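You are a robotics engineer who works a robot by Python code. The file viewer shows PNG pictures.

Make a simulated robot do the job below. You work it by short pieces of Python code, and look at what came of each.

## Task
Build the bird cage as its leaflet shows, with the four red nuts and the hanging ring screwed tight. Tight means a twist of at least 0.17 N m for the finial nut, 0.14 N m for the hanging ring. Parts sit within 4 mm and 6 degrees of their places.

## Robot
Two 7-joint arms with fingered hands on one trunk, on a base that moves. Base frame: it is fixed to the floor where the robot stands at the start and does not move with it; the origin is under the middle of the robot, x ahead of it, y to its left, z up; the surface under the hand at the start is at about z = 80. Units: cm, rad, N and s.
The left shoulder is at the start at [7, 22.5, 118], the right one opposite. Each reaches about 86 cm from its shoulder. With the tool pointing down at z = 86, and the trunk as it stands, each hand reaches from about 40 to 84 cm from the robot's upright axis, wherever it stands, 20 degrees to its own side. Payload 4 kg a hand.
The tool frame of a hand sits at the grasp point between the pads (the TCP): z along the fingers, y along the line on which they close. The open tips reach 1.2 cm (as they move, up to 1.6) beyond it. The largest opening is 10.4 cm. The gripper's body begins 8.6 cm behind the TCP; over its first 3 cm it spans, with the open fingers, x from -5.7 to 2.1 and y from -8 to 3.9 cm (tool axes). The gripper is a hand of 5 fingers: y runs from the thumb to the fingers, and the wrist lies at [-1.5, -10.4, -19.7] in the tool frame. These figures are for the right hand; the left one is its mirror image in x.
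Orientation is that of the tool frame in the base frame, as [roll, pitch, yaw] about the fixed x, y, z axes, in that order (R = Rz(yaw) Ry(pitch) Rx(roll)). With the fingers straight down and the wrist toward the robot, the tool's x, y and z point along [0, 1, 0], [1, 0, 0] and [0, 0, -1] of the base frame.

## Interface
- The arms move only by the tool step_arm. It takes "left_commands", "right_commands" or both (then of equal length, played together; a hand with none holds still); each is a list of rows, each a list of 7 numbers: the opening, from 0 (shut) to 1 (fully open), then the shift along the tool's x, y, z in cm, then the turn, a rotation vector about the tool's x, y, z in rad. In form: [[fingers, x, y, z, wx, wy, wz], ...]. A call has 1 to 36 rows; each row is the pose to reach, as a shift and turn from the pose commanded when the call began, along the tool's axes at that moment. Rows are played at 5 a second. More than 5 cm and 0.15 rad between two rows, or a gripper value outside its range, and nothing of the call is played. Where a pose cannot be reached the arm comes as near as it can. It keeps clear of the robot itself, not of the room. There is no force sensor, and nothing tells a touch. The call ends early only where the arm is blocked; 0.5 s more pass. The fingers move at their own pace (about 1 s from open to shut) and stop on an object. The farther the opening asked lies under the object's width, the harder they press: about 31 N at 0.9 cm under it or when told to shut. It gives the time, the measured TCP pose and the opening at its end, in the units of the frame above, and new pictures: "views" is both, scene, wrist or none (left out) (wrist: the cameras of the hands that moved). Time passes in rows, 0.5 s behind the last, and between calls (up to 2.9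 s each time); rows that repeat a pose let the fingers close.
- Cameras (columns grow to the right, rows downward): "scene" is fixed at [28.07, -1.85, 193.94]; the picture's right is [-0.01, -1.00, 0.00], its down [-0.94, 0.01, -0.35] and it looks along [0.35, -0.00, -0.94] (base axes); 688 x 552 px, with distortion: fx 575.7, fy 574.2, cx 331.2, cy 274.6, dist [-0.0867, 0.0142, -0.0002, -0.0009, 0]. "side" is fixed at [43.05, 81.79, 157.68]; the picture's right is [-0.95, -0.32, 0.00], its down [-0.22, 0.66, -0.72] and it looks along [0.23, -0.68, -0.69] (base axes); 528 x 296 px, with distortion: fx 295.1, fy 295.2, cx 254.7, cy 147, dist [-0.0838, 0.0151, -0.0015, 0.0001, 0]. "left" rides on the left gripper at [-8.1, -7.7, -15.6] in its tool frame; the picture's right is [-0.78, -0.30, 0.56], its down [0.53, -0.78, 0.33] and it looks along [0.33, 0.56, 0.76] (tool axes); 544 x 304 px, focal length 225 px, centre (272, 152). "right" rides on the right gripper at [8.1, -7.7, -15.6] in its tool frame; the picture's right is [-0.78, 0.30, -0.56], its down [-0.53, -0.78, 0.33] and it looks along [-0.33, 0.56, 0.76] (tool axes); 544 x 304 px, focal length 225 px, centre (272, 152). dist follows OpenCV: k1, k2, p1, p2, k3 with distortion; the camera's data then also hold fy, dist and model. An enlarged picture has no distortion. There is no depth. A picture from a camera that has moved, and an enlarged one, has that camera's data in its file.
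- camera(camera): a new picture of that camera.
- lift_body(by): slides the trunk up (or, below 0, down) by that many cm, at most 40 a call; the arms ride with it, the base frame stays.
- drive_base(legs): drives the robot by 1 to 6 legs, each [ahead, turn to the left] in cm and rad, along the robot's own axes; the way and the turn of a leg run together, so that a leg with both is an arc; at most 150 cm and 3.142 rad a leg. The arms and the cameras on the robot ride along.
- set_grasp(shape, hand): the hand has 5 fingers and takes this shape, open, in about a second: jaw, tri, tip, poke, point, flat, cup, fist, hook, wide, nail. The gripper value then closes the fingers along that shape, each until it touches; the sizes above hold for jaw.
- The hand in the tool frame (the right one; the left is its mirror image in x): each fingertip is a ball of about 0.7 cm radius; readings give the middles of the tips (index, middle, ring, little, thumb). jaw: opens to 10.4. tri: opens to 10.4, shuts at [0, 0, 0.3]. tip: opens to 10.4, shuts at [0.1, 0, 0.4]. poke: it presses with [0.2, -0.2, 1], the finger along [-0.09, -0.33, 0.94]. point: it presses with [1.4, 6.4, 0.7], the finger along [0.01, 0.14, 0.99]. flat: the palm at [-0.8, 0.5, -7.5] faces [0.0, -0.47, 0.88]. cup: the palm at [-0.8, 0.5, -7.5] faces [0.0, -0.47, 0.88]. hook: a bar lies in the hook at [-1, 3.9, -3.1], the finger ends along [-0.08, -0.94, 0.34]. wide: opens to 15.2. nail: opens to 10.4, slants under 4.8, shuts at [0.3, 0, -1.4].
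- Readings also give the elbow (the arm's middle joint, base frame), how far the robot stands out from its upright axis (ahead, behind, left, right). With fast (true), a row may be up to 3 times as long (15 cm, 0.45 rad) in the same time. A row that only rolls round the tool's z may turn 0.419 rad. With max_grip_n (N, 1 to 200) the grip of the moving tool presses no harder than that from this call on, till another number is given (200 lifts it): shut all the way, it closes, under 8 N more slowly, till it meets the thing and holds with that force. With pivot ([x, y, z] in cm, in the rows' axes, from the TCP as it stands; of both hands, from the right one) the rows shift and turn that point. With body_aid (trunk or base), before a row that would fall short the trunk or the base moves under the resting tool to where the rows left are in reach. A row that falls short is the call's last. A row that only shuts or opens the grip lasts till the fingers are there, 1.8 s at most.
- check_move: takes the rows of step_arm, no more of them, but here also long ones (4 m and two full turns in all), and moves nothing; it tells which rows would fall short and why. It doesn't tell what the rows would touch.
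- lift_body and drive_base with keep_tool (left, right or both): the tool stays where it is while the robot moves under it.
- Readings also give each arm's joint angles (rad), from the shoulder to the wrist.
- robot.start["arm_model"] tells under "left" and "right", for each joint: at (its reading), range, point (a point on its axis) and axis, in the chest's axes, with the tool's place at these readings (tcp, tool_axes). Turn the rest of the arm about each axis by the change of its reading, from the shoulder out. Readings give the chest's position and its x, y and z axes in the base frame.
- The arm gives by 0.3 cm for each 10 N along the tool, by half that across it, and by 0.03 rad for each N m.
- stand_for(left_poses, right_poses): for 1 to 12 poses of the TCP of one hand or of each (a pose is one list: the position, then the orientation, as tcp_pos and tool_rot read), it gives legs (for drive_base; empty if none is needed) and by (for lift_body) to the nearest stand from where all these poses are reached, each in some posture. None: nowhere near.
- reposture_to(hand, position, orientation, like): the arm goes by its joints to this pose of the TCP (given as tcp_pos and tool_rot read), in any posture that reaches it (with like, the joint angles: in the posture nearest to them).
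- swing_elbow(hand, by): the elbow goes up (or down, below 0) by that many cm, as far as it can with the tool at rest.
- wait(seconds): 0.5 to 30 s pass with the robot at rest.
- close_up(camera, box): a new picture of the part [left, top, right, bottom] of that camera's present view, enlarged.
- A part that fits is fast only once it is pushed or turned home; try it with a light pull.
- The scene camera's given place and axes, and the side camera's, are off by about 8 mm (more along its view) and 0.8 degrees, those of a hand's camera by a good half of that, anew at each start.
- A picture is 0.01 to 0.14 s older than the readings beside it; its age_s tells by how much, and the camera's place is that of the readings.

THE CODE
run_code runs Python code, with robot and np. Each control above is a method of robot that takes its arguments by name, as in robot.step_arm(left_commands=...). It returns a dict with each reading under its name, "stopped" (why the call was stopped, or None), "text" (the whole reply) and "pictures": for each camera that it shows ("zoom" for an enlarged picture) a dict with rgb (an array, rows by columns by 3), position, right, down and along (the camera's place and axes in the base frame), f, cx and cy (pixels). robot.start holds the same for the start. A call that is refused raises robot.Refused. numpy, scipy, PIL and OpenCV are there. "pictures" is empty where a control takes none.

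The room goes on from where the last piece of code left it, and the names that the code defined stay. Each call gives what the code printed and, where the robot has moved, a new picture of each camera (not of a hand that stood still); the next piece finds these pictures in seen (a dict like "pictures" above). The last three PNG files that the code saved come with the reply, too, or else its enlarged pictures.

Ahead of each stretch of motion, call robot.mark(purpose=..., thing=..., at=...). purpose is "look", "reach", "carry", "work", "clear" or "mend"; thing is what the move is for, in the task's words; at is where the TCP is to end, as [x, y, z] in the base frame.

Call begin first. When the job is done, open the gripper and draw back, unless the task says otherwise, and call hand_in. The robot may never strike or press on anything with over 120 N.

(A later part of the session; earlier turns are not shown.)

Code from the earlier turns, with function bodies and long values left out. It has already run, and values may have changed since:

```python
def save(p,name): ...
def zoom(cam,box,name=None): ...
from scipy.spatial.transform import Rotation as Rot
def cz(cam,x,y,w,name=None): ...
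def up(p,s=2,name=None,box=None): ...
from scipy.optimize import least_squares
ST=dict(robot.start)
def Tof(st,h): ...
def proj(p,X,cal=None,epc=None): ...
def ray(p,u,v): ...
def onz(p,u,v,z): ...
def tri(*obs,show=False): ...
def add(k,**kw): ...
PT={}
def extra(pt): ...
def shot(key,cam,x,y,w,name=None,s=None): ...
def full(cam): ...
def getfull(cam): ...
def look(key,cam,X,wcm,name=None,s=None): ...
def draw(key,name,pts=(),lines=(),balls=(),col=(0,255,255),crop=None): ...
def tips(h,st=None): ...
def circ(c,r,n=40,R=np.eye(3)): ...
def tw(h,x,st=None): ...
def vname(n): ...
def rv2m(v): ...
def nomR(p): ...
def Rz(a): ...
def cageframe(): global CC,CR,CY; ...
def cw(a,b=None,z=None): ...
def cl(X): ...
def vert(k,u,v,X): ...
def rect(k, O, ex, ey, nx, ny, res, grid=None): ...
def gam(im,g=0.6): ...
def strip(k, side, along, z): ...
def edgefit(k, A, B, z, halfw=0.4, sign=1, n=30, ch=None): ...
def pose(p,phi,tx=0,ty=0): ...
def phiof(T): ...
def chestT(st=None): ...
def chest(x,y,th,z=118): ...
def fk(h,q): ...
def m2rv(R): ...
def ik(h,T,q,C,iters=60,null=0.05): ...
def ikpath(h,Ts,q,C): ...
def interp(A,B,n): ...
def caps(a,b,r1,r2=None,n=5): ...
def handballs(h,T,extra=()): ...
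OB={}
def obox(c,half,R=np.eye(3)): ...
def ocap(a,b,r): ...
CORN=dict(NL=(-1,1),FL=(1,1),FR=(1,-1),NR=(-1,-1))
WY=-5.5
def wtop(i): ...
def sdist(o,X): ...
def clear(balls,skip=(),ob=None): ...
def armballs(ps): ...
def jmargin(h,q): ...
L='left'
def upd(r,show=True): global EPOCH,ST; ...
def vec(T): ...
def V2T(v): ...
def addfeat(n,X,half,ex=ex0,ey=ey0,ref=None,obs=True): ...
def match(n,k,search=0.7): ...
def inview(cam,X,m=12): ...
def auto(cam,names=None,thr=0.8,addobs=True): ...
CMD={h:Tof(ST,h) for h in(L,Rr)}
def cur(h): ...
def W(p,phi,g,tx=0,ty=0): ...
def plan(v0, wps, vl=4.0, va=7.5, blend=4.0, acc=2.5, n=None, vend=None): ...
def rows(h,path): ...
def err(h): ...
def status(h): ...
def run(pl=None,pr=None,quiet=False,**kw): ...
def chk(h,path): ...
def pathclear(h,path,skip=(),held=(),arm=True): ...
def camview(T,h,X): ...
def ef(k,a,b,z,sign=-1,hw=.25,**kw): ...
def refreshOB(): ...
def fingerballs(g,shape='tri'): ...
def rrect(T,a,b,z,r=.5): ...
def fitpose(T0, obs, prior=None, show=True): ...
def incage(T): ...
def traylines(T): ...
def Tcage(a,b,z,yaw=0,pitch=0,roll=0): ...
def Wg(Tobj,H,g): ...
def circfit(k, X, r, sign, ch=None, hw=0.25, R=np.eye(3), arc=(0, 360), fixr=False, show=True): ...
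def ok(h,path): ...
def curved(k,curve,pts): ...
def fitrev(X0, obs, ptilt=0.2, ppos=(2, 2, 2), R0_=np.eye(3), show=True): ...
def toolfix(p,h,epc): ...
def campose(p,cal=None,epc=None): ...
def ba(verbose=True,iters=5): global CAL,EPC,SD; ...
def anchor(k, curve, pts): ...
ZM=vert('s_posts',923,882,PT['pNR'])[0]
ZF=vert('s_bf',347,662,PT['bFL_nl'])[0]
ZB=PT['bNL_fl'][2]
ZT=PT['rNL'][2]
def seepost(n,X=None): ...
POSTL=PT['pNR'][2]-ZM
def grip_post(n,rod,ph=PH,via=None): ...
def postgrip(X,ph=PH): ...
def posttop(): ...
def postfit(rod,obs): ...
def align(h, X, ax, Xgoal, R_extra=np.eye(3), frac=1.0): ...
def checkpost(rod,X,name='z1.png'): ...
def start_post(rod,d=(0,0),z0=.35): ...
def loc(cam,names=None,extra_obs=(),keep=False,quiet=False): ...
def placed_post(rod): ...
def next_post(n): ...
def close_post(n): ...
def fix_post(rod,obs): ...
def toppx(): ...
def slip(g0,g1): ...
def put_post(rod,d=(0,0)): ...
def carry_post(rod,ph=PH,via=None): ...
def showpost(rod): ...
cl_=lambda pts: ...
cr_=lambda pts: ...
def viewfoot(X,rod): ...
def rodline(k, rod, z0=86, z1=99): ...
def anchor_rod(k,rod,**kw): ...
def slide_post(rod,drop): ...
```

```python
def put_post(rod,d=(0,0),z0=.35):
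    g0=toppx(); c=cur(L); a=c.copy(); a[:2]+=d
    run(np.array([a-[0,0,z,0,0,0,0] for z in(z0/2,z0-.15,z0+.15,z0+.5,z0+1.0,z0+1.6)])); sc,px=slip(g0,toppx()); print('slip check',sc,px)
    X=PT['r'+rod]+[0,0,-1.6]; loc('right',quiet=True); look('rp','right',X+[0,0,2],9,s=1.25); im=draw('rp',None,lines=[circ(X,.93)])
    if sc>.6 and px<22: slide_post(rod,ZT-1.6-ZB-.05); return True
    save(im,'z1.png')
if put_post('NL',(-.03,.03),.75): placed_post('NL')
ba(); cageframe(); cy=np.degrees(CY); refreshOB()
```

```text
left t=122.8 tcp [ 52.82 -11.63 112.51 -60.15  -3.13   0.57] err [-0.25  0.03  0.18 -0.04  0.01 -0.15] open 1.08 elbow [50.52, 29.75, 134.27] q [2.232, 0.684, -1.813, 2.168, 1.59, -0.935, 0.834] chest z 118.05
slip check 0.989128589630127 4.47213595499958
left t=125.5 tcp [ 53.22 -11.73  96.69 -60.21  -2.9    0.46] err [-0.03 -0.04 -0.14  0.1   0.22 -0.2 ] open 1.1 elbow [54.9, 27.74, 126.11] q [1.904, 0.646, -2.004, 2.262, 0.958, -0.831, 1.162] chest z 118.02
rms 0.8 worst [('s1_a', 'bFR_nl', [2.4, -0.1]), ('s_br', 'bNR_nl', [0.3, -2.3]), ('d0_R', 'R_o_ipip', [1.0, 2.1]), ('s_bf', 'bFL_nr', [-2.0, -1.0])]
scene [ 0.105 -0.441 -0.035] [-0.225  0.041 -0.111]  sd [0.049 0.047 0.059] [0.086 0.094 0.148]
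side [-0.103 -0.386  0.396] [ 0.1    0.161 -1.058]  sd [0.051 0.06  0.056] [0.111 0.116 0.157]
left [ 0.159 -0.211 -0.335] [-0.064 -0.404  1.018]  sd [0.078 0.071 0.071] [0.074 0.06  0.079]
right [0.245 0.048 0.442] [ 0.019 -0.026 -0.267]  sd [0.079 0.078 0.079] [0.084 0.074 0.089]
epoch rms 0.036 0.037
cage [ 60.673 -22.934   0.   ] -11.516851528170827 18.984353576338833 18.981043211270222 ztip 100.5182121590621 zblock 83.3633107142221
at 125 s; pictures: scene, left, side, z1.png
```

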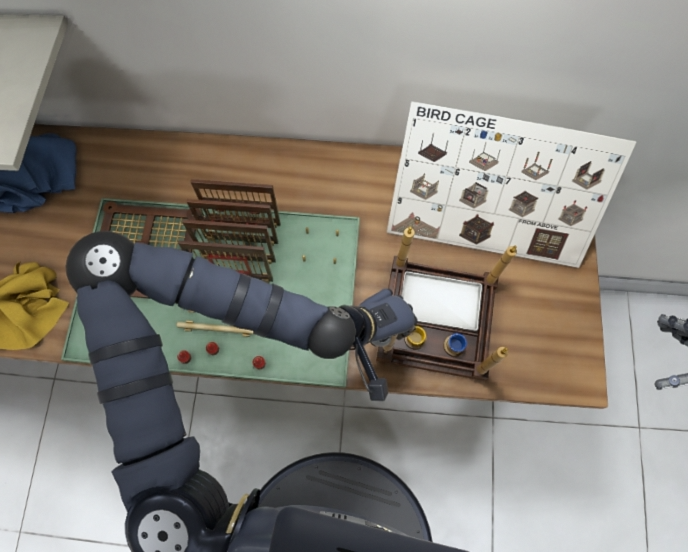

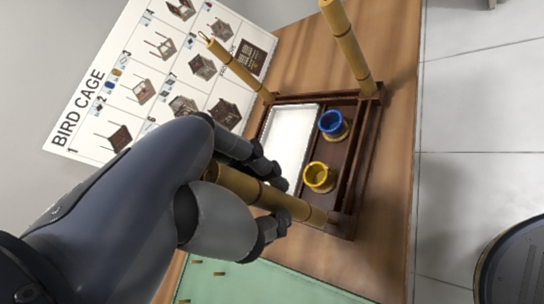

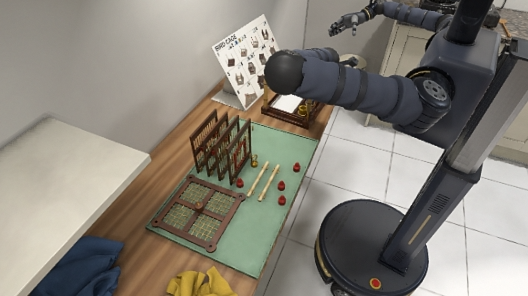

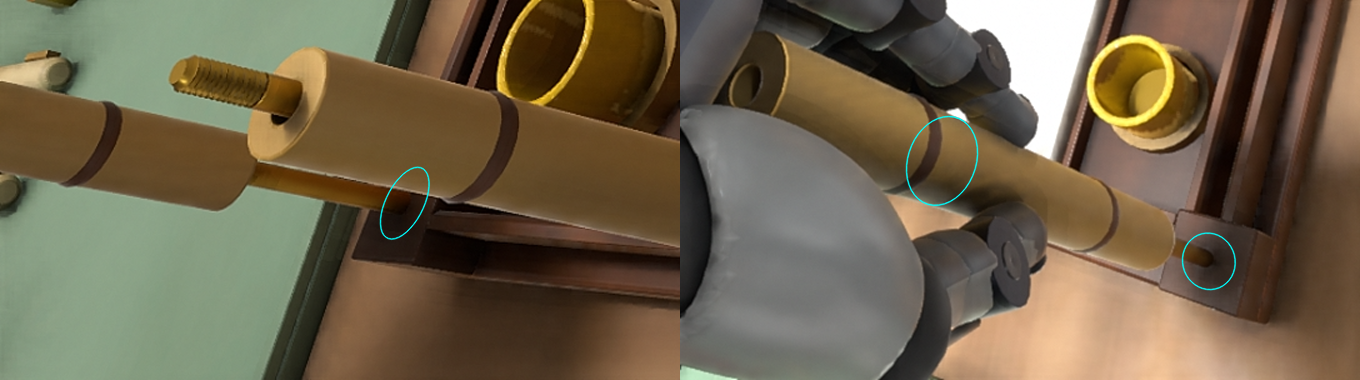

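```python
zf=vert('rp',231,172,PT['rNL']); print(zf, 'gap',zf[0]-ZB)
def cagecheck(show=True):
    out={}
    for n,c_ in(('rFL',None),('rFR',None),('rNR',None),('rNL',None)):
        look('cc','scene',PT[n],5,s=1); X,r_,uv=circfit('cc',PT[n],.21,-1,hw=.18,show=False); out[n]=(X-PT[n])[:2].round(2).tolist(),round(r_,2)
    print(out)
cagecheck()
look('rp2','right',Tof(ST,L)[:3,3]+[0,0,4],16,s=2); draw('rp2','z1.png',lines=[circ(PT['rNL'],.3)],balls=[(tw(L,[0,0.,-7.6]),.2)])
look('sp2','scene',cw(0,0,84),30,s=1.4); draw('sp2','z2.png',lines=[[PT['b%s_%s'%(c_,k)] for k in('fl','fr','nr','nl','fl')] for c_ in CORN])
```

```text
(np.float64(88.4398989812248), np.float64(0.08727376383958325)) gap 5.0732923513812835
{'rFL': ([0.0, -0.01], np.float64(0.2)), 'rFR': ([-0.02, -0.02], np.float64(0.18)), 'rNR': ([-0.0, -0.01], np.float64(0.2)), 'rNL': ([-0.16, -0.03], np.float64(0.16))}
at 125 s; pictures: z1.png, z2.png
```

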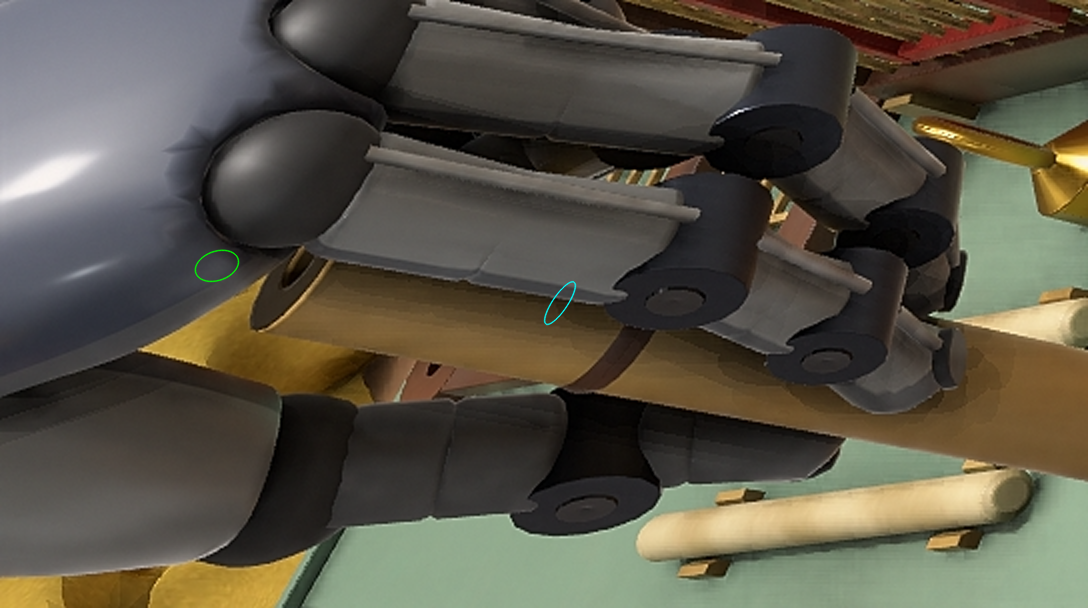

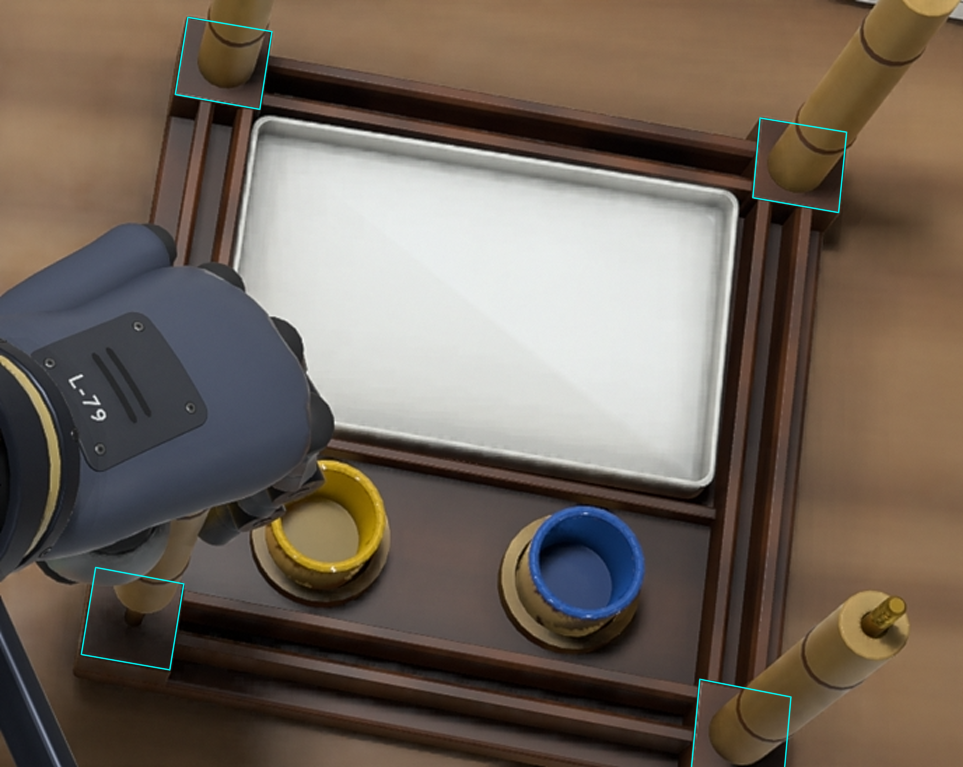

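```python
robot.mark(purpose='mend',thing='post',at=list(map(float,cur(L)[:3]-[0,0,3.3])))
c=cur(L); pL=plan(c,[c-[0,0,3.3,0,0,0,0]],vl=.9); run(pL); loc('right',quiet=True)
look('rp','right',PT['rNL']*[1,1,0]+[0,0,ZB+2],12,s=1.25); im1=draw('rp',None,lines=[circ([*PT['rNL'][:2],ZB],.93)])
look('lp','left',PT['rNL']*[1,1,0]+[0,0,ZB+2],12,s=1.25); im2=draw('lp',None,lines=[circ([*PT['rNL'][:2],ZB],.93),circ([*PT['rNL'][:2],ZB+1.75],.93)])
save(np.hstack([im1,im2]),'z1.png')
```

```text
left t=127.4 tcp [ 53.32 -11.73  93.57 -60.09  -2.9    0.52] err [ 0.07 -0.04  0.04  0.13  0.17 -0.09] open 1.05 elbow [55.31, 27.15, 124.02] q [1.822, 0.634, -2.035, 2.248, 0.829, -0.826, 1.213] chest z 117.96
at 127 s; pictures: scene, left, side, z1.png
```

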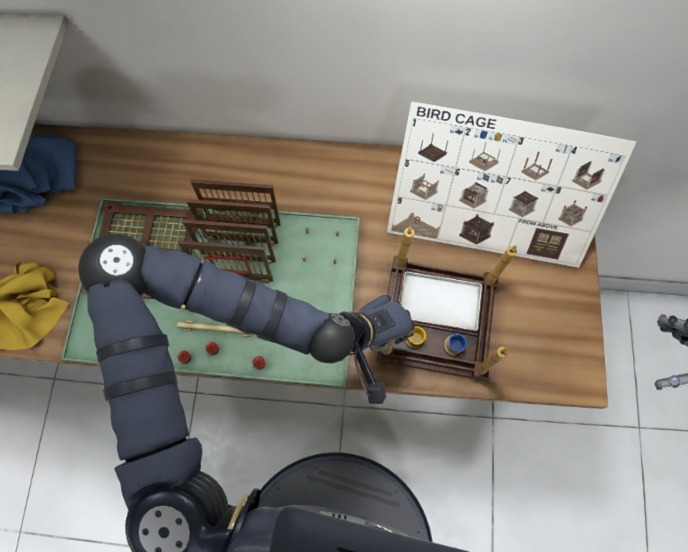

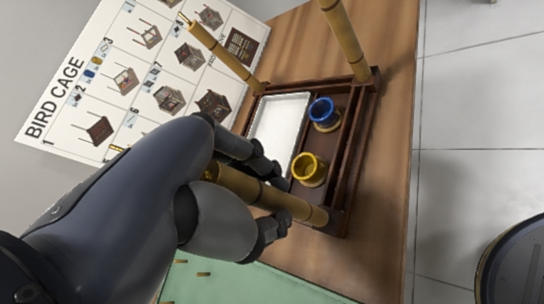

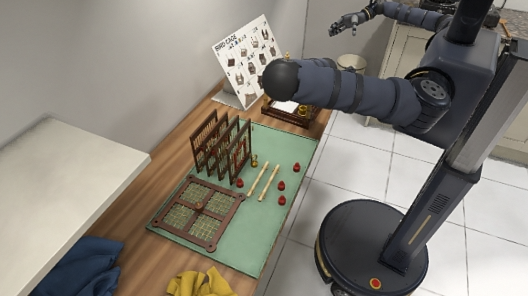

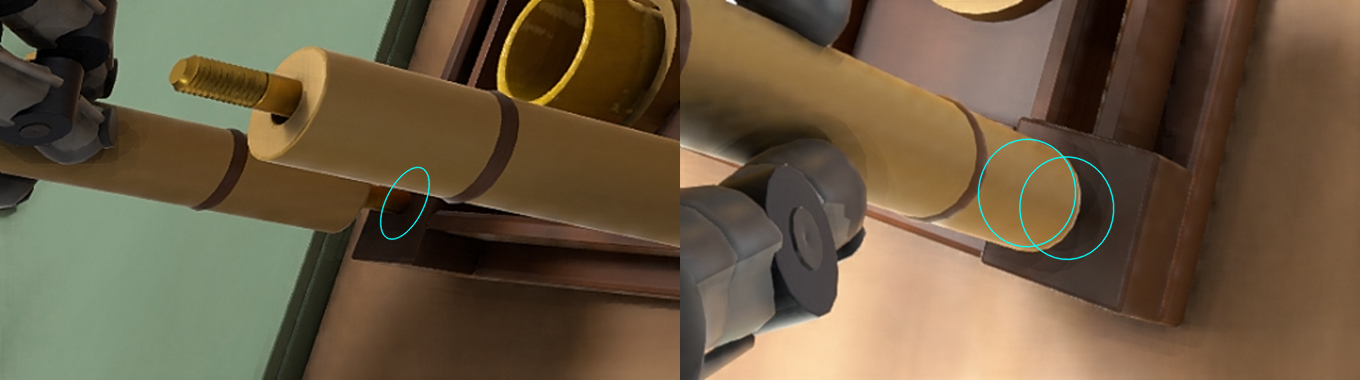

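```python
zw=PT['w3_fl'][2]; WT={}
def measure_panels(ids):
    for i in ids:
        k='sw%d'%i; X=wtop(i); look(k,'scene',X,20,s=2); R=Rz(np.radians(WY))
        far=edgefit(k,X+R@[.33,7,0],X+R@[.33,-7,0],zw,.2,0 or (1 if i==4 else -1),ch=[1,1,1])
        near=edgefit(k,X+R@[-.33,7,0],X+R@[-.33,-7,0],zw,.2,1)
        print(i,X,R.T@(far[0]-X),np.degrees(np.arctan2(far[1][0],-far[1][1])).round(2),far[2],R.T@(near[0]-X),np.degrees(np.arctan2(near[1][0],-near[1][1])).round(2),near[2],'len',np.linalg.norm(PT['w%d_fl'%i]-PT['w%d_fr'%i]))
measure_panels([4,3,2])
HW=zw-ZM; print('height',HW,'installed top',ZF+HW)
WTX=-3
def wgrip(i): return wtop(i)+[0,0,-1.0+.35]
def chkseq(h,ws):
    pts=[];v=cur(h)
    for w in ws:
        n=int(max(1,np.ceil(abs(w[3]-v[3])/40))); pts+=[v+(w-v)*s for s in np.linspace(0,1,n+1)[1:]]; v=w
    return robot.check_move(**{h+'_commands':rows(h,pts)})['text'].split('\n')[0]
c=cur(L); zg=ZF+HW-.65
s0=[W(c[:3]+[0,0,11],-60,.3),W(wgrip(3)+[0,0,7],WY,.3),W(wgrip(3),WY,.3,WTX),W(wgrip(3)+[0,0,21],WY,0,WTX)]
print('right side',chkseq(L,s0+[W(cw(0,-9.16,118),cy-90,0,WTX),W(cw(0,-9.16,zg),cy-90,0,WTX)]))
print('left side high',chkseq(L,s0+[W(cw(0,9.16,118),cy+90,0,WTX),W(cw(0,9.16,zg),cy+90,0,WTX)]))
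print('left side low',chkseq(L,s0[:3]+[W(wgrip(3)+[0,0,5],WY,0,WTX),W(wgrip(3)+[-2,-17,5],WY,0,WTX),W(cw(0,16,101),cy+90,0,WTX),W(cw(0,9.16,101),cy+90,0,WTX),W(cw(0,9.16,zg),cy+90,0,WTX)]))
```

```text
4 [82.931 17.625 97.716] [0.35  0.    0.001] -5.59 30 [-0.292  0.     0.001] -5.53 30 len 15.921849123837868
3 [78.645 18.056 97.716] [ 0.361 -0.     0.   ] -5.69 25 [-0.284 -0.     0.   ] -5.54 30 len 15.916019007710863
2 [74.366 18.476 97.715] [ 0.375 -0.     0.002] -5.76 26 [-0.275  0.     0.002] -5.54 30 len 15.903584144875177
height 16.837425599975276 installed top 98.26959860867706
right side every row is in reach
left side high every row is in reach
left side low every row is in reach
at 127 s; pictures: scene, side, 838_zoom.png, 839_zoom.png, 840_zoom.png
```

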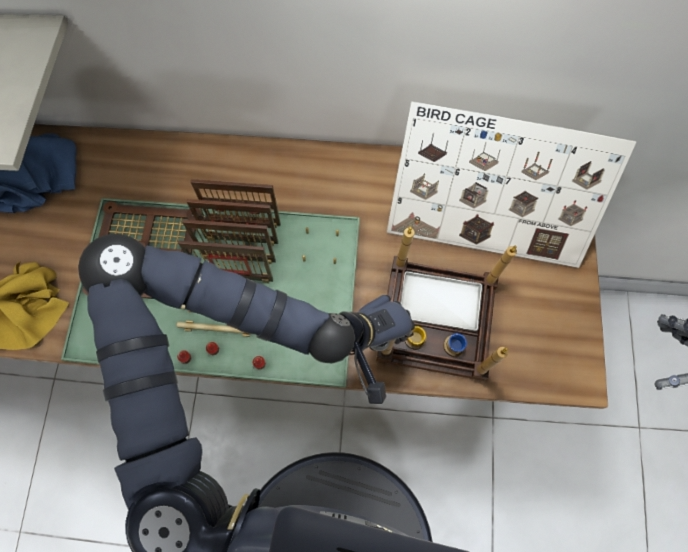

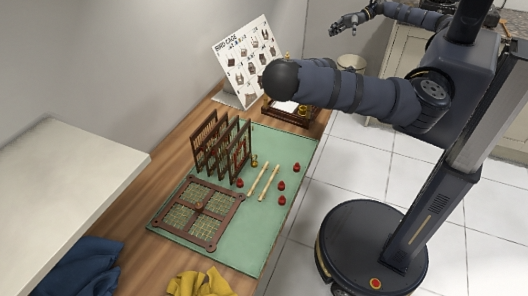

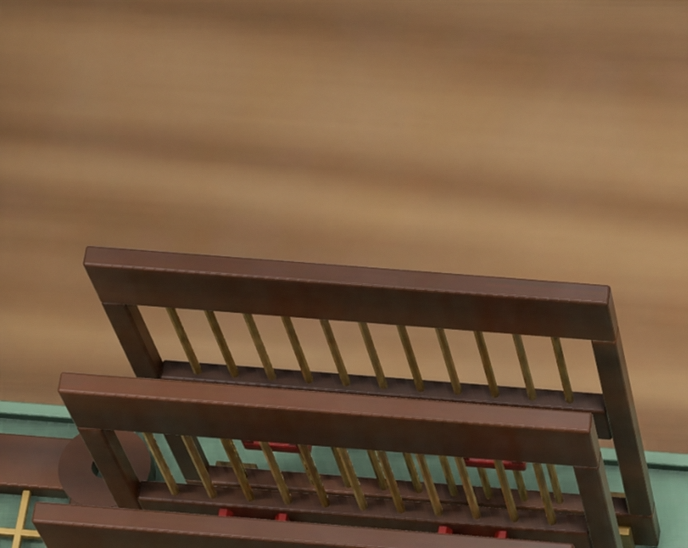

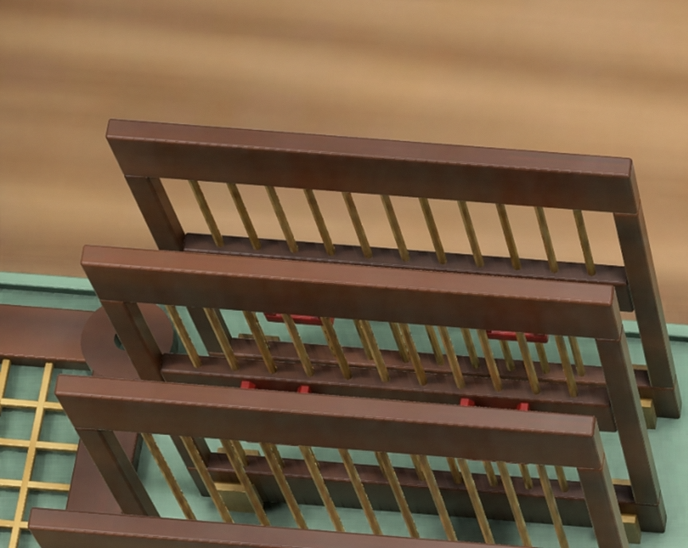

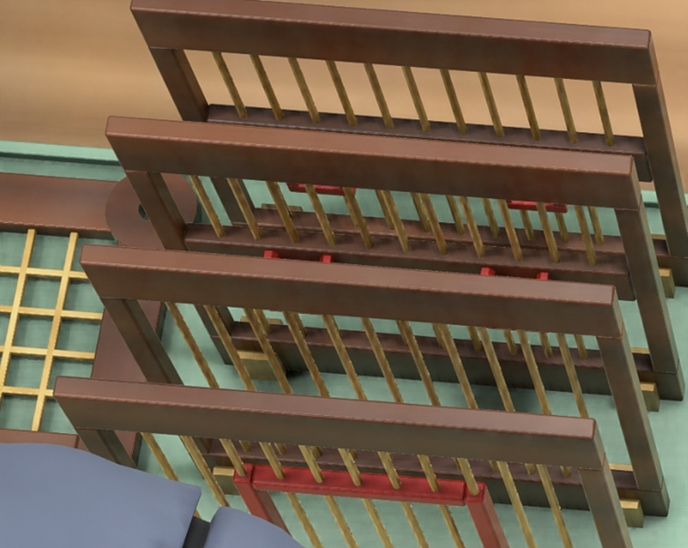

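```python
WY=-5.55
def wtop(i): return (PT['w%d_fl'%i]+PT['w%d_fr'%i])/2-Rz(np.radians(WY))@[0.295,0,0]
c=cur(L); c1=c.copy(); c1[6]=.16; c2=c.copy(); c2[6]=.3; gW=wgrip(4)
p2=plan(c2,[W(c[:3]+[0,0,12],c[3],.34,c[4],c[5]),W(gW+[-2,-2,9],WY-5,.24,WTX),W(gW+[0,0,3.2],WY,.24,WTX)],blend=[3,5])
pL=np.vstack([c1,c2,p2]); pathclear(L,pL[6:],skip=['table'])
def wlines(T,faces=(1,-1)):
    # panel frame: origin at the middle of its top face, x across its thickness, y along it
    a,b,h=.322,7.96,HW; f=lambda *p:(T@[*p,1])[:3]
    return [[f(s*a,b,0),f(s*a,-b,0),f(s*a,-b,-h),f(s*a,b,-h),f(s*a,b,0)] for s in faces]
def wT(i): T=np.eye(4); T[:3,:3]=Rz(np.radians(WY)); T[:3,3]=wtop(i); return T
if ok(L,pL):
    robot.mark(purpose='reach',thing='side panel',at=list(map(float,gW))); run(pL); loc('right',quiet=True)
    look('rp','right',PT['rNL']*[1,1,0]+[0,0,ZB+8],22,s=1.25); im1=draw('rp',None,lines=[circ([*PT['rNL'][:2],ZB],.93),circ([*PT['rNL'][:2],ZB+POSTL],.93)])
    look('lp','left',wtop(4),22,s=1.25); im2=draw('lp',None,lines=wlines(wT(4)))
    save(np.hstack([im1,im2]),'z1.png')
```

```text
rows 13 hand (1.9, 'w4', 58, 12) arm (17.3, 'w1', 1, 12) held (99,)
left t=132.5 tcp [ 82.99  17.58 100.2   -5.66  -2.78   0.23] err [ 0.02 -0.04 -0.07  0.25  0.19 -0.11] open 2.58 elbow [48.16, 39.61, 124.47] q [2.026, 1.063, -2.154, 1.599, 1.251, -0.883, 0.89] chest z 117.8
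at 132 s; pictures: scene, left, side, z1.png
```

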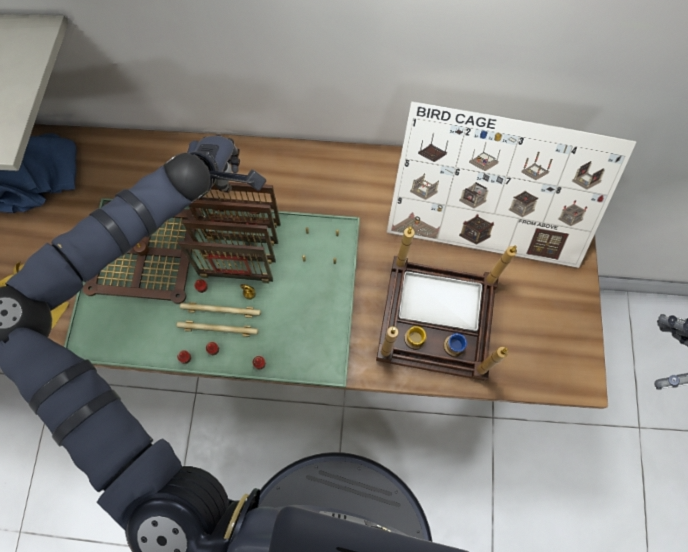

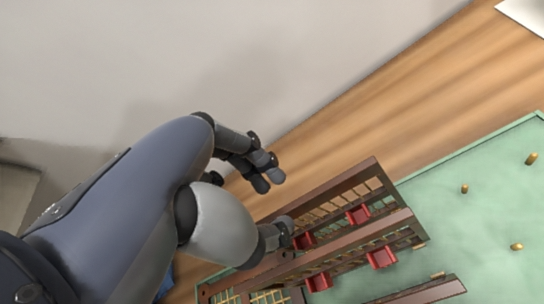

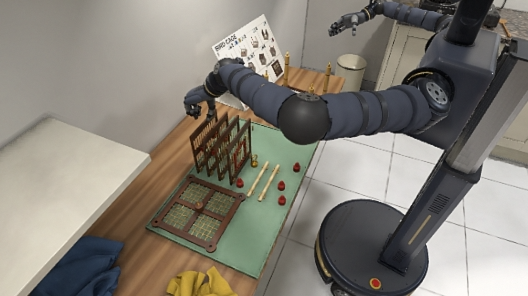

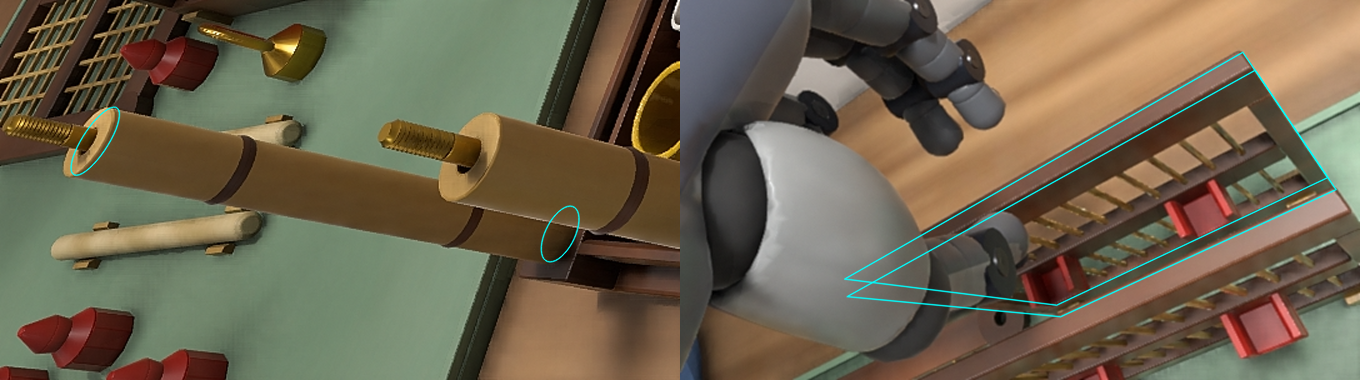

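```python
def close_wall(i,force=16):
    global WH
    gW=wgrip(i); robot.mark(purpose='reach',thing='panel',at=list(map(float,gW)))
    pL=plan(cur(L),[W(gW,WY,.2,WTX)],vl=1.6); pL=np.vstack([pL,W(gW,WY,0.0,WTX)])
    run(pL,max_grip_n=force); print(ST['left_fingertips']); OB.pop('w%d'%i); WH=np.linalg.inv(CMD[L])@wT(i)
    return .15<ST['left_opening']<1.0
def wheld(H): return [((H@[0,b,z,1])[:3],.33) for b in np.linspace(-7.65,7.65,9) for z in np.linspace(-.3,-HW+.3,9)]
GC=9.16
def wgoal(side,dz=0):
    a,b,yaw={'L':(0,GC,90),'R':(0,-GC,-90),'B':(GC,0,0),'F':(-GC,0,0)}[side]; return Tcage(a,b,ZF+HW+dz,yaw)
def Wh(T,H,g=0): 
    w=np.r_[vec(T@np.linalg.inv(H)),g]; return w
def carry_wall(side,dz=20.3,thing='side panel',via=None):
    c=cur(L); v=Wh(wgoal(side,dz),WH); top=v.copy(); top[2]=max(v[2],ZT+HW+1.2)
    up_=c.copy(); up_[2]=top[2]+.3
    wps=[up_]+(via or [])+[top]+([v] if v[2]<top[2]-.1 else [])
    pL=plan(c,wps,blend=[2.5]+[6]*len(via or [])+[1.0],vl=3.0,va=4.5,acc=3.5)
    pathclear(L,pL[1:],skip=['table'],held=wheld(WH))
    if ok(L,pL):
        robot.mark(purpose='carry',thing=thing,at=list(map(float,Wh(wgoal(side),WH)[:3]))); run(np.vstack([pL,pL[-1:],pL[-1:]])); print(ST['left_fingertips']); return True
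def showwall(side,w=(30,30,26)):
    loc('left'); loc('right'); T=CMD[L]@WH; X=(T@[0,0,-HW/2,1])[:3]
    for cam,wc,nm,s in zip(('left','right','scene'),w,('z1.png','z2.png','z3.png'),(2.3,2.3,1.6)):
        k=cam[0]+'w'; look(k,cam,X,wc,s=s); draw(k,nm,lines=wlines(T))
if close_wall(4) and carry_wall('L'): showwall('L',(26,40,30))
```

```text
left t=135.1 tcp [82.94 17.68 96.99 -5.66 -2.78  0.23] err [-0.03  0.06 -0.08  0.25  0.19 -0.11] open 0.29 elbow [48.46, 39.41, 123.36] q [1.957, 1.059, -2.157, 1.597, 1.187, -0.827, 0.942] chest z 117.8
[[-0.89, 0.68, 0.44], [0.94, 0.7, 0.24], [2.47, -0.64, -5.86], [3.55, -0.77, -6.36], [0.02, -1.12, 0.29]]
rows 29 hand (2.7, 'w3', 58, 0) arm (16.4, 'w1', 0, 0) held (2.0, 'rodFL', 8, 28)
left t=142.1 tcp [ 62.52 -13.97 117.92  78.56  -3.19  -0.06] err [ 0.02 -0.01  0.    0.17 -0.09  0.08] open 0.12 elbow [44.91, 2.85, 139.05] q [2.328, -0.202, -2.274, 1.0, 2.22, -2.007, 2.438] chest z 117.99
[[-0.91, 0.51, 0.39], [0.86, 0.69, 0.43], [2.62, -0.33, -6.52], [3.72, -0.53, -7.09], [0.15, -0.95, 0.37]]
loc left 1 marks rms 0.1 [-0.17  0.04 -0.03] [-0.02 -0.08 -0.01]
loc right 10 marks rms 0.4 [-0.04  0.06 -0.01] [-0.02 -0.06  0.01]
at 142 s; pictures: scene, left, side, z1.png, z2.png, z3.png
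```

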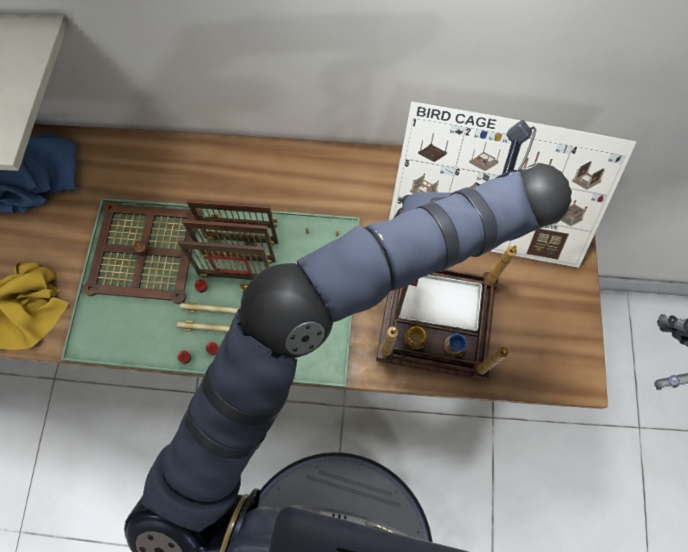

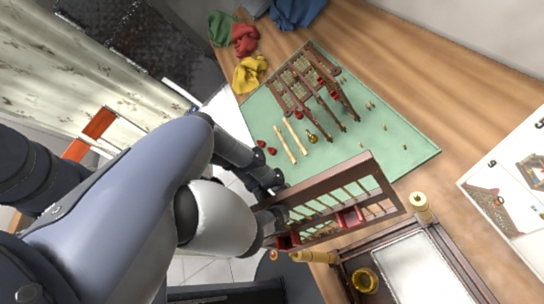

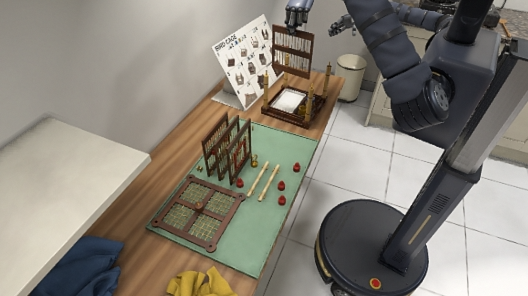

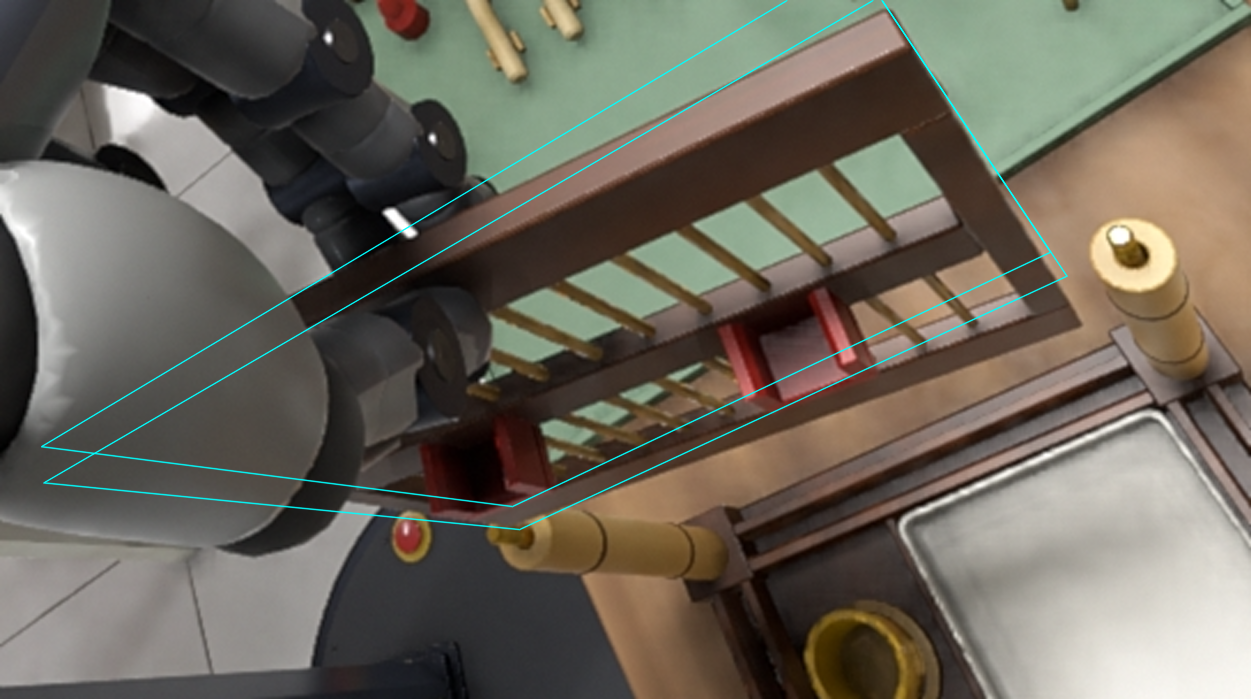

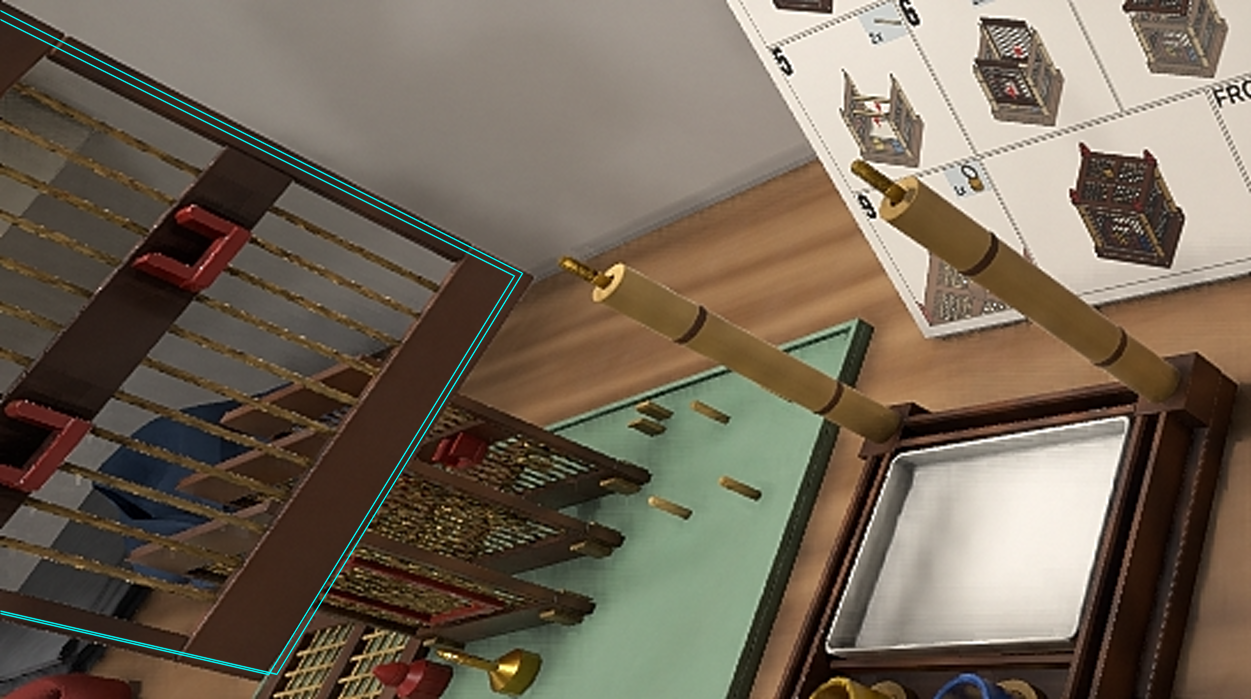

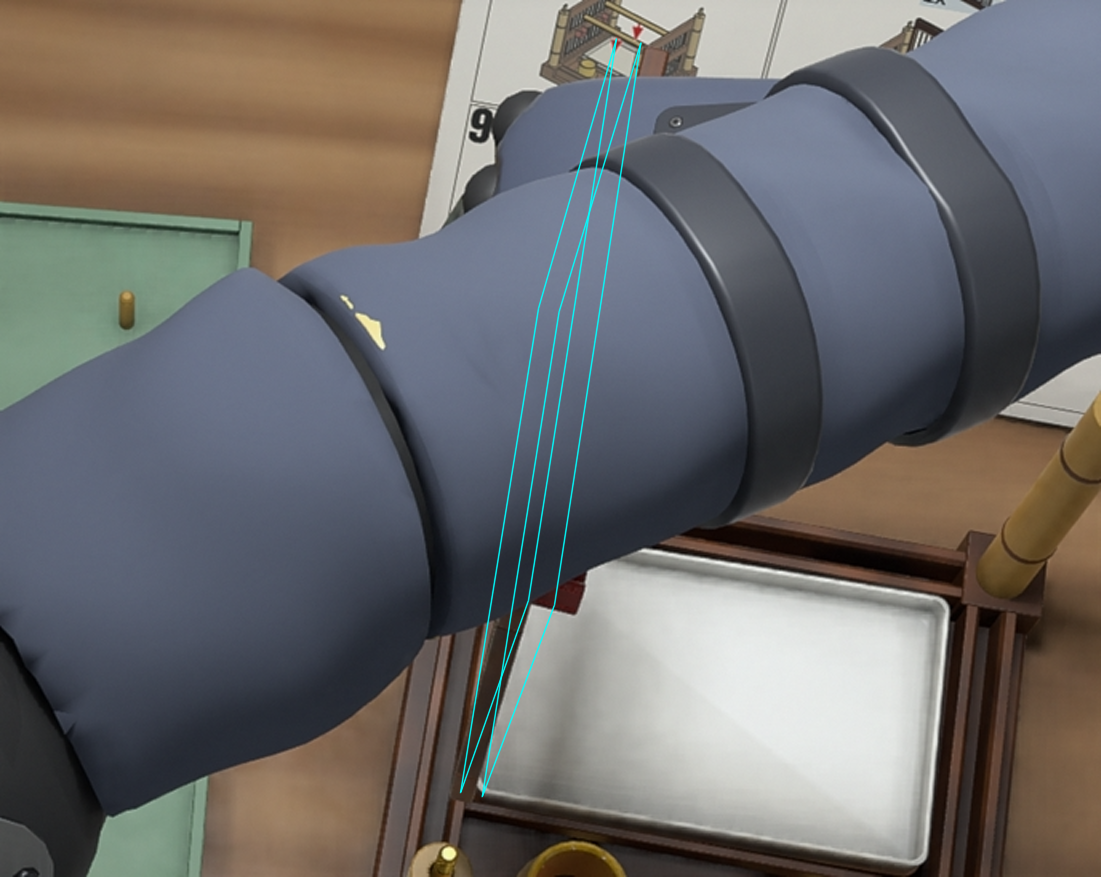

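```python
upd(robot.wait(seconds=0.6)); print(ST['left_fingertips'])
def showwall(cams=('left','right','side'),w=(26,30,26),lines=True,zc=(.5,.5,.5)):
    loc('left',quiet=True); loc('right',quiet=True); T=CMD[L]@WH
    for cam,wc,nm,z in zip(cams,w,('z1.png','z2.png','z3.png'),zc):
        X=(T@[0,0,-HW*z,1])[:3]; k={'side':'d'}.get(cam,cam[0])+'w'; look(k,cam,X,wc,s=1.6 if cam=='scene' else 2.3); draw(k,nm,lines=wlines(T) if lines else [])
showwall(lines=False,w=(26,30,34),zc=(.5,.85,.5))
```

```text
[[-0.91, 0.51, 0.39], [0.86, 0.69, 0.43], [2.62, -0.33, -6.52], [3.72, -0.53, -7.09], [0.15, -0.95, 0.37]]
at 143 s; pictures: scene, side, z1.png, z2.png, z3.png
```

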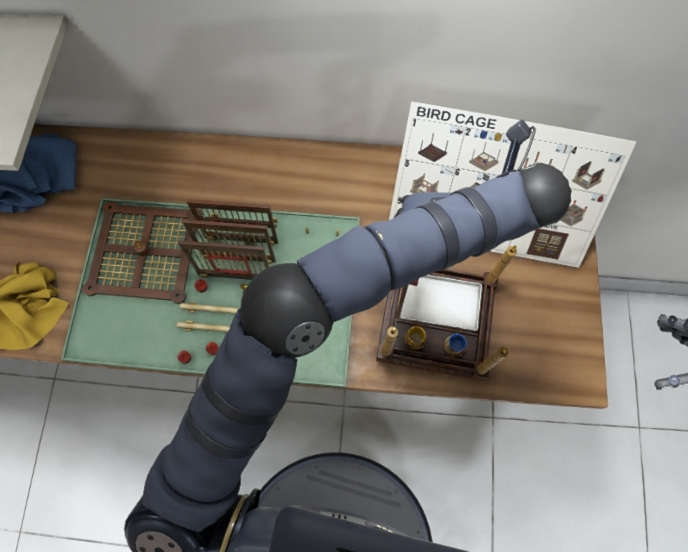

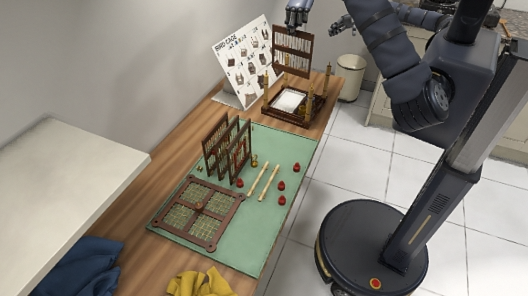

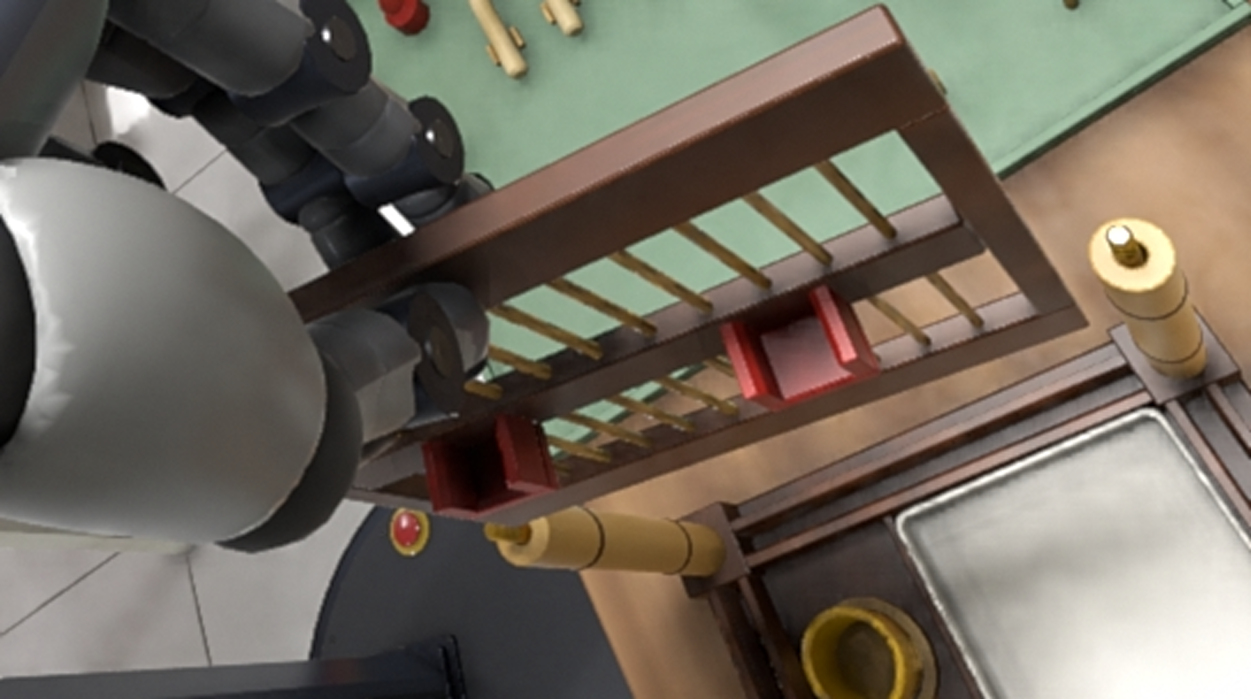

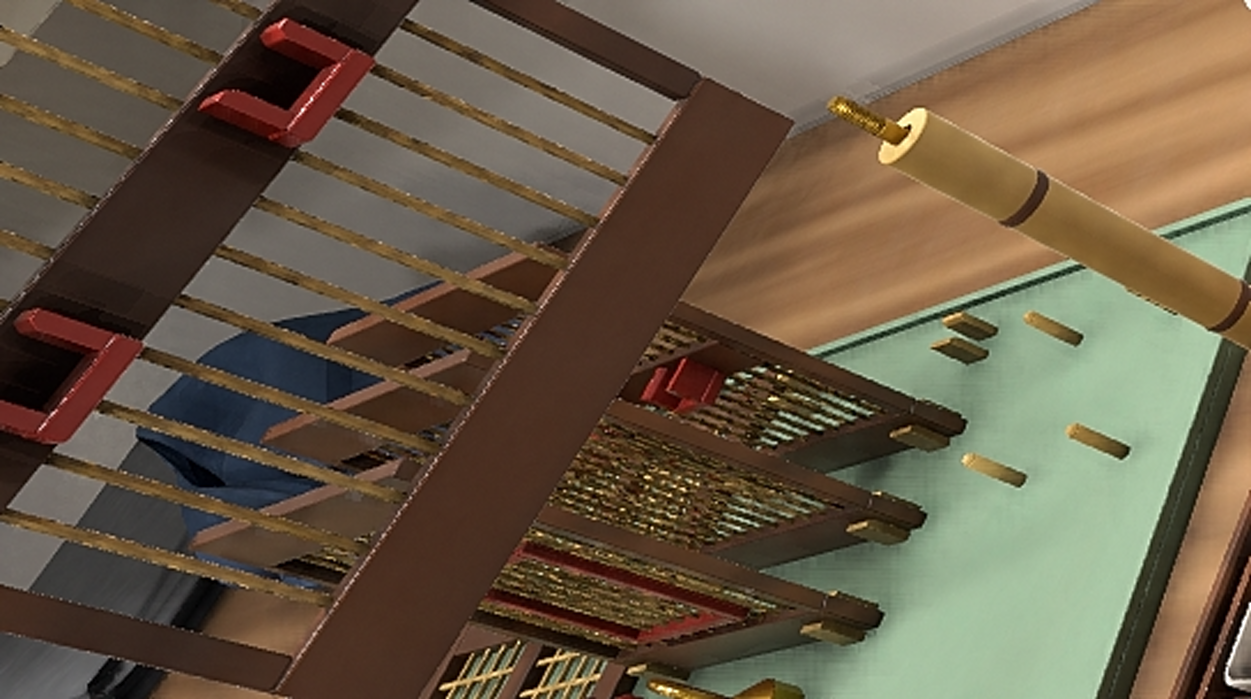

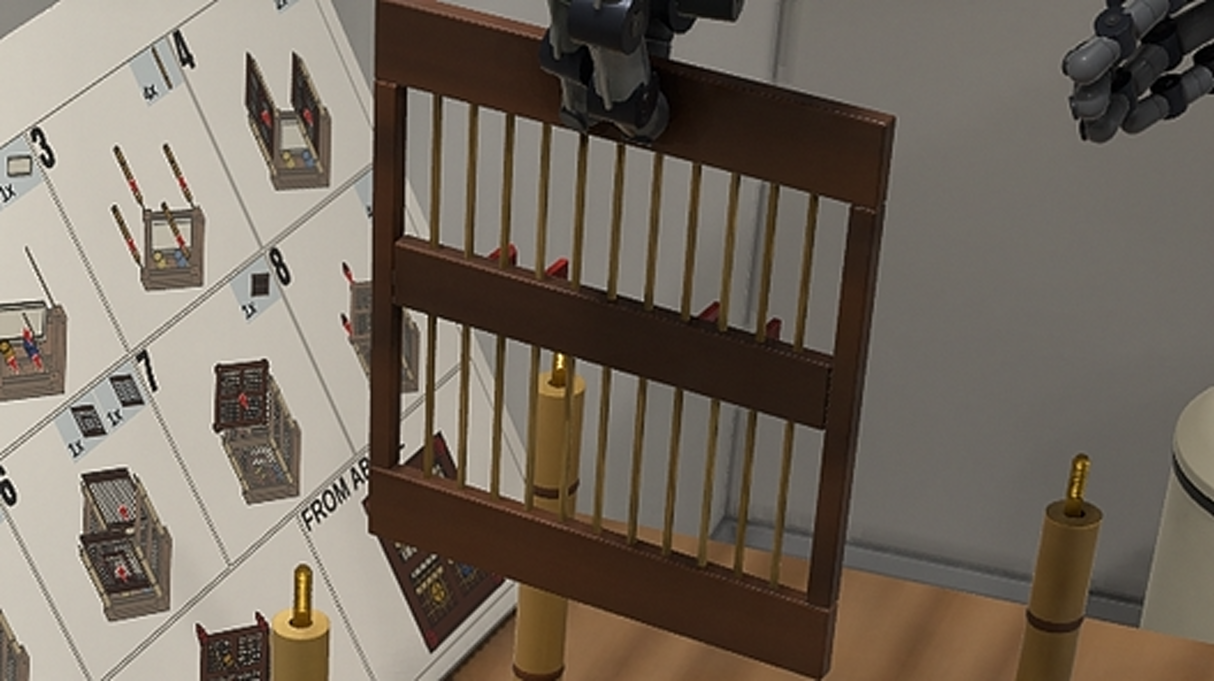

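```python
A_,B_=.322,7.96
def wc(s):  # e.g. 'o-b': outer/inner face, +/- end, top/bottom
    return [A_ if s[0]=='o' else -A_, B_ if s[1]=='+' else -B_, 0 if s[2]=='t' else -HW]
def fitwall(obs,edges=(),prior=None):
    T0=CMD[L]@WH
    def mk(x):
        T=np.eye(4); T[:3,:3]=rv2m(x[:3])@T0[:3,:3]; T[:3,3]=T0[:3,3]+x[3:]; return T
    def res(x):
        T=mk(x); r=[(proj(k,(T@[*wc(b),1])[:3])-uv)/1.5 for k,b,uv in obs]
        r+=[curved(k,[(T@[*wc(a),1])[:3],(T@[*wc(b),1])[:3]],pts)/1.5 for k,a,b,pts in edges]
        r.append(x/np.array(prior or [.1,.1,.1,.5,.5,.5])); return np.concatenate(r)
    s=least_squares(res,np.zeros(6),loss='soft_l1',f_scale=2.,x_scale=[.01]*3+[.1]*3); T=mk(s.x)
    print('res',(s.fun[:-6]*1.5).round(0).tolist(),'sd',np.sqrt(np.diag(np.linalg.inv(s.jac.T@s.jac))).round(3))
    return T
def wallreport(T,side):
    G=wgoal(side); D=np.linalg.inv(G)@T; print('vs goal: ypr',Rot.from_matrix(D[:3,:3]).as_euler('ZYX',degrees=True).round(2),'top',D[:3,3].round(2),'feet',[((D@[0,b,-HW,1])[:3]-[0,b,-HW]).round(2) for b in(B_,-B_)])
print(proj('lw',PT['rFL']),proj('lw',PT['rNL']),proj('lw',PT['bFL_nl']))
loc('left',extra_obs=[('lw',PT['rFL'],(1119,236)),('lw',PT['rNL'],(490,531)),('lw',PT['bFL_nl'],(1111,331))])
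Tw=fitwall([('lw','o-t',(882,4)),('lw','i-t',(904,38)),('lw','i-b',(1088,324)),('rw','i-b',(793,122)),('dw','o+t',(888,124)),('dw','i+t',(895,116)),('dw','o+b',(823,678)),('dw','o-b',(368,530))],
  [('lw','o-t','o+t',[(292,291),(500,189)]),('lw','i-b','i+b',[(600,497),(800,425)]),('rw','i-b','i+b',[(422,697),(600,417)])])
wallreport(Tw,'L'); print(np.linalg.inv(CMD[L])@Tw)
```

```text
[1119.688  235.041] [490.809 527.568] [1107.621  330.373]
loc left 4 marks rms 1.3 [-0.04  0.06 -0.14] [ 0.01 -0.01 -0.02]
res [-1.0, -3.0, -1.0, 3.0, -0.0, 0.0, 0.0, -0.0, -4.0, 0.0, 0.0, -1.0, -3.0, 0.0, -1.0, 3.0, 1.0, 0.0, 1.0, 2.0, -4.0, 0.0] sd [0.001 0.001 0.002 0.014 0.016 0.017]
vs goal: ypr [-4.3   1.58  0.38] top [-0.03 -0.   20.31] feet [array([ 0.11,  0.12, 20.37]), array([-1.09,  0.16, 20.26])]
[[-0.075  0.997 -0.009 -0.005]
 [ 0.994  0.075  0.079  0.001]
 [ 0.08  -0.003 -0.997 -0.659]
 [ 0.     0.     0.     1.   ]]
at 143 s; pictures: 908_zoom.png
```

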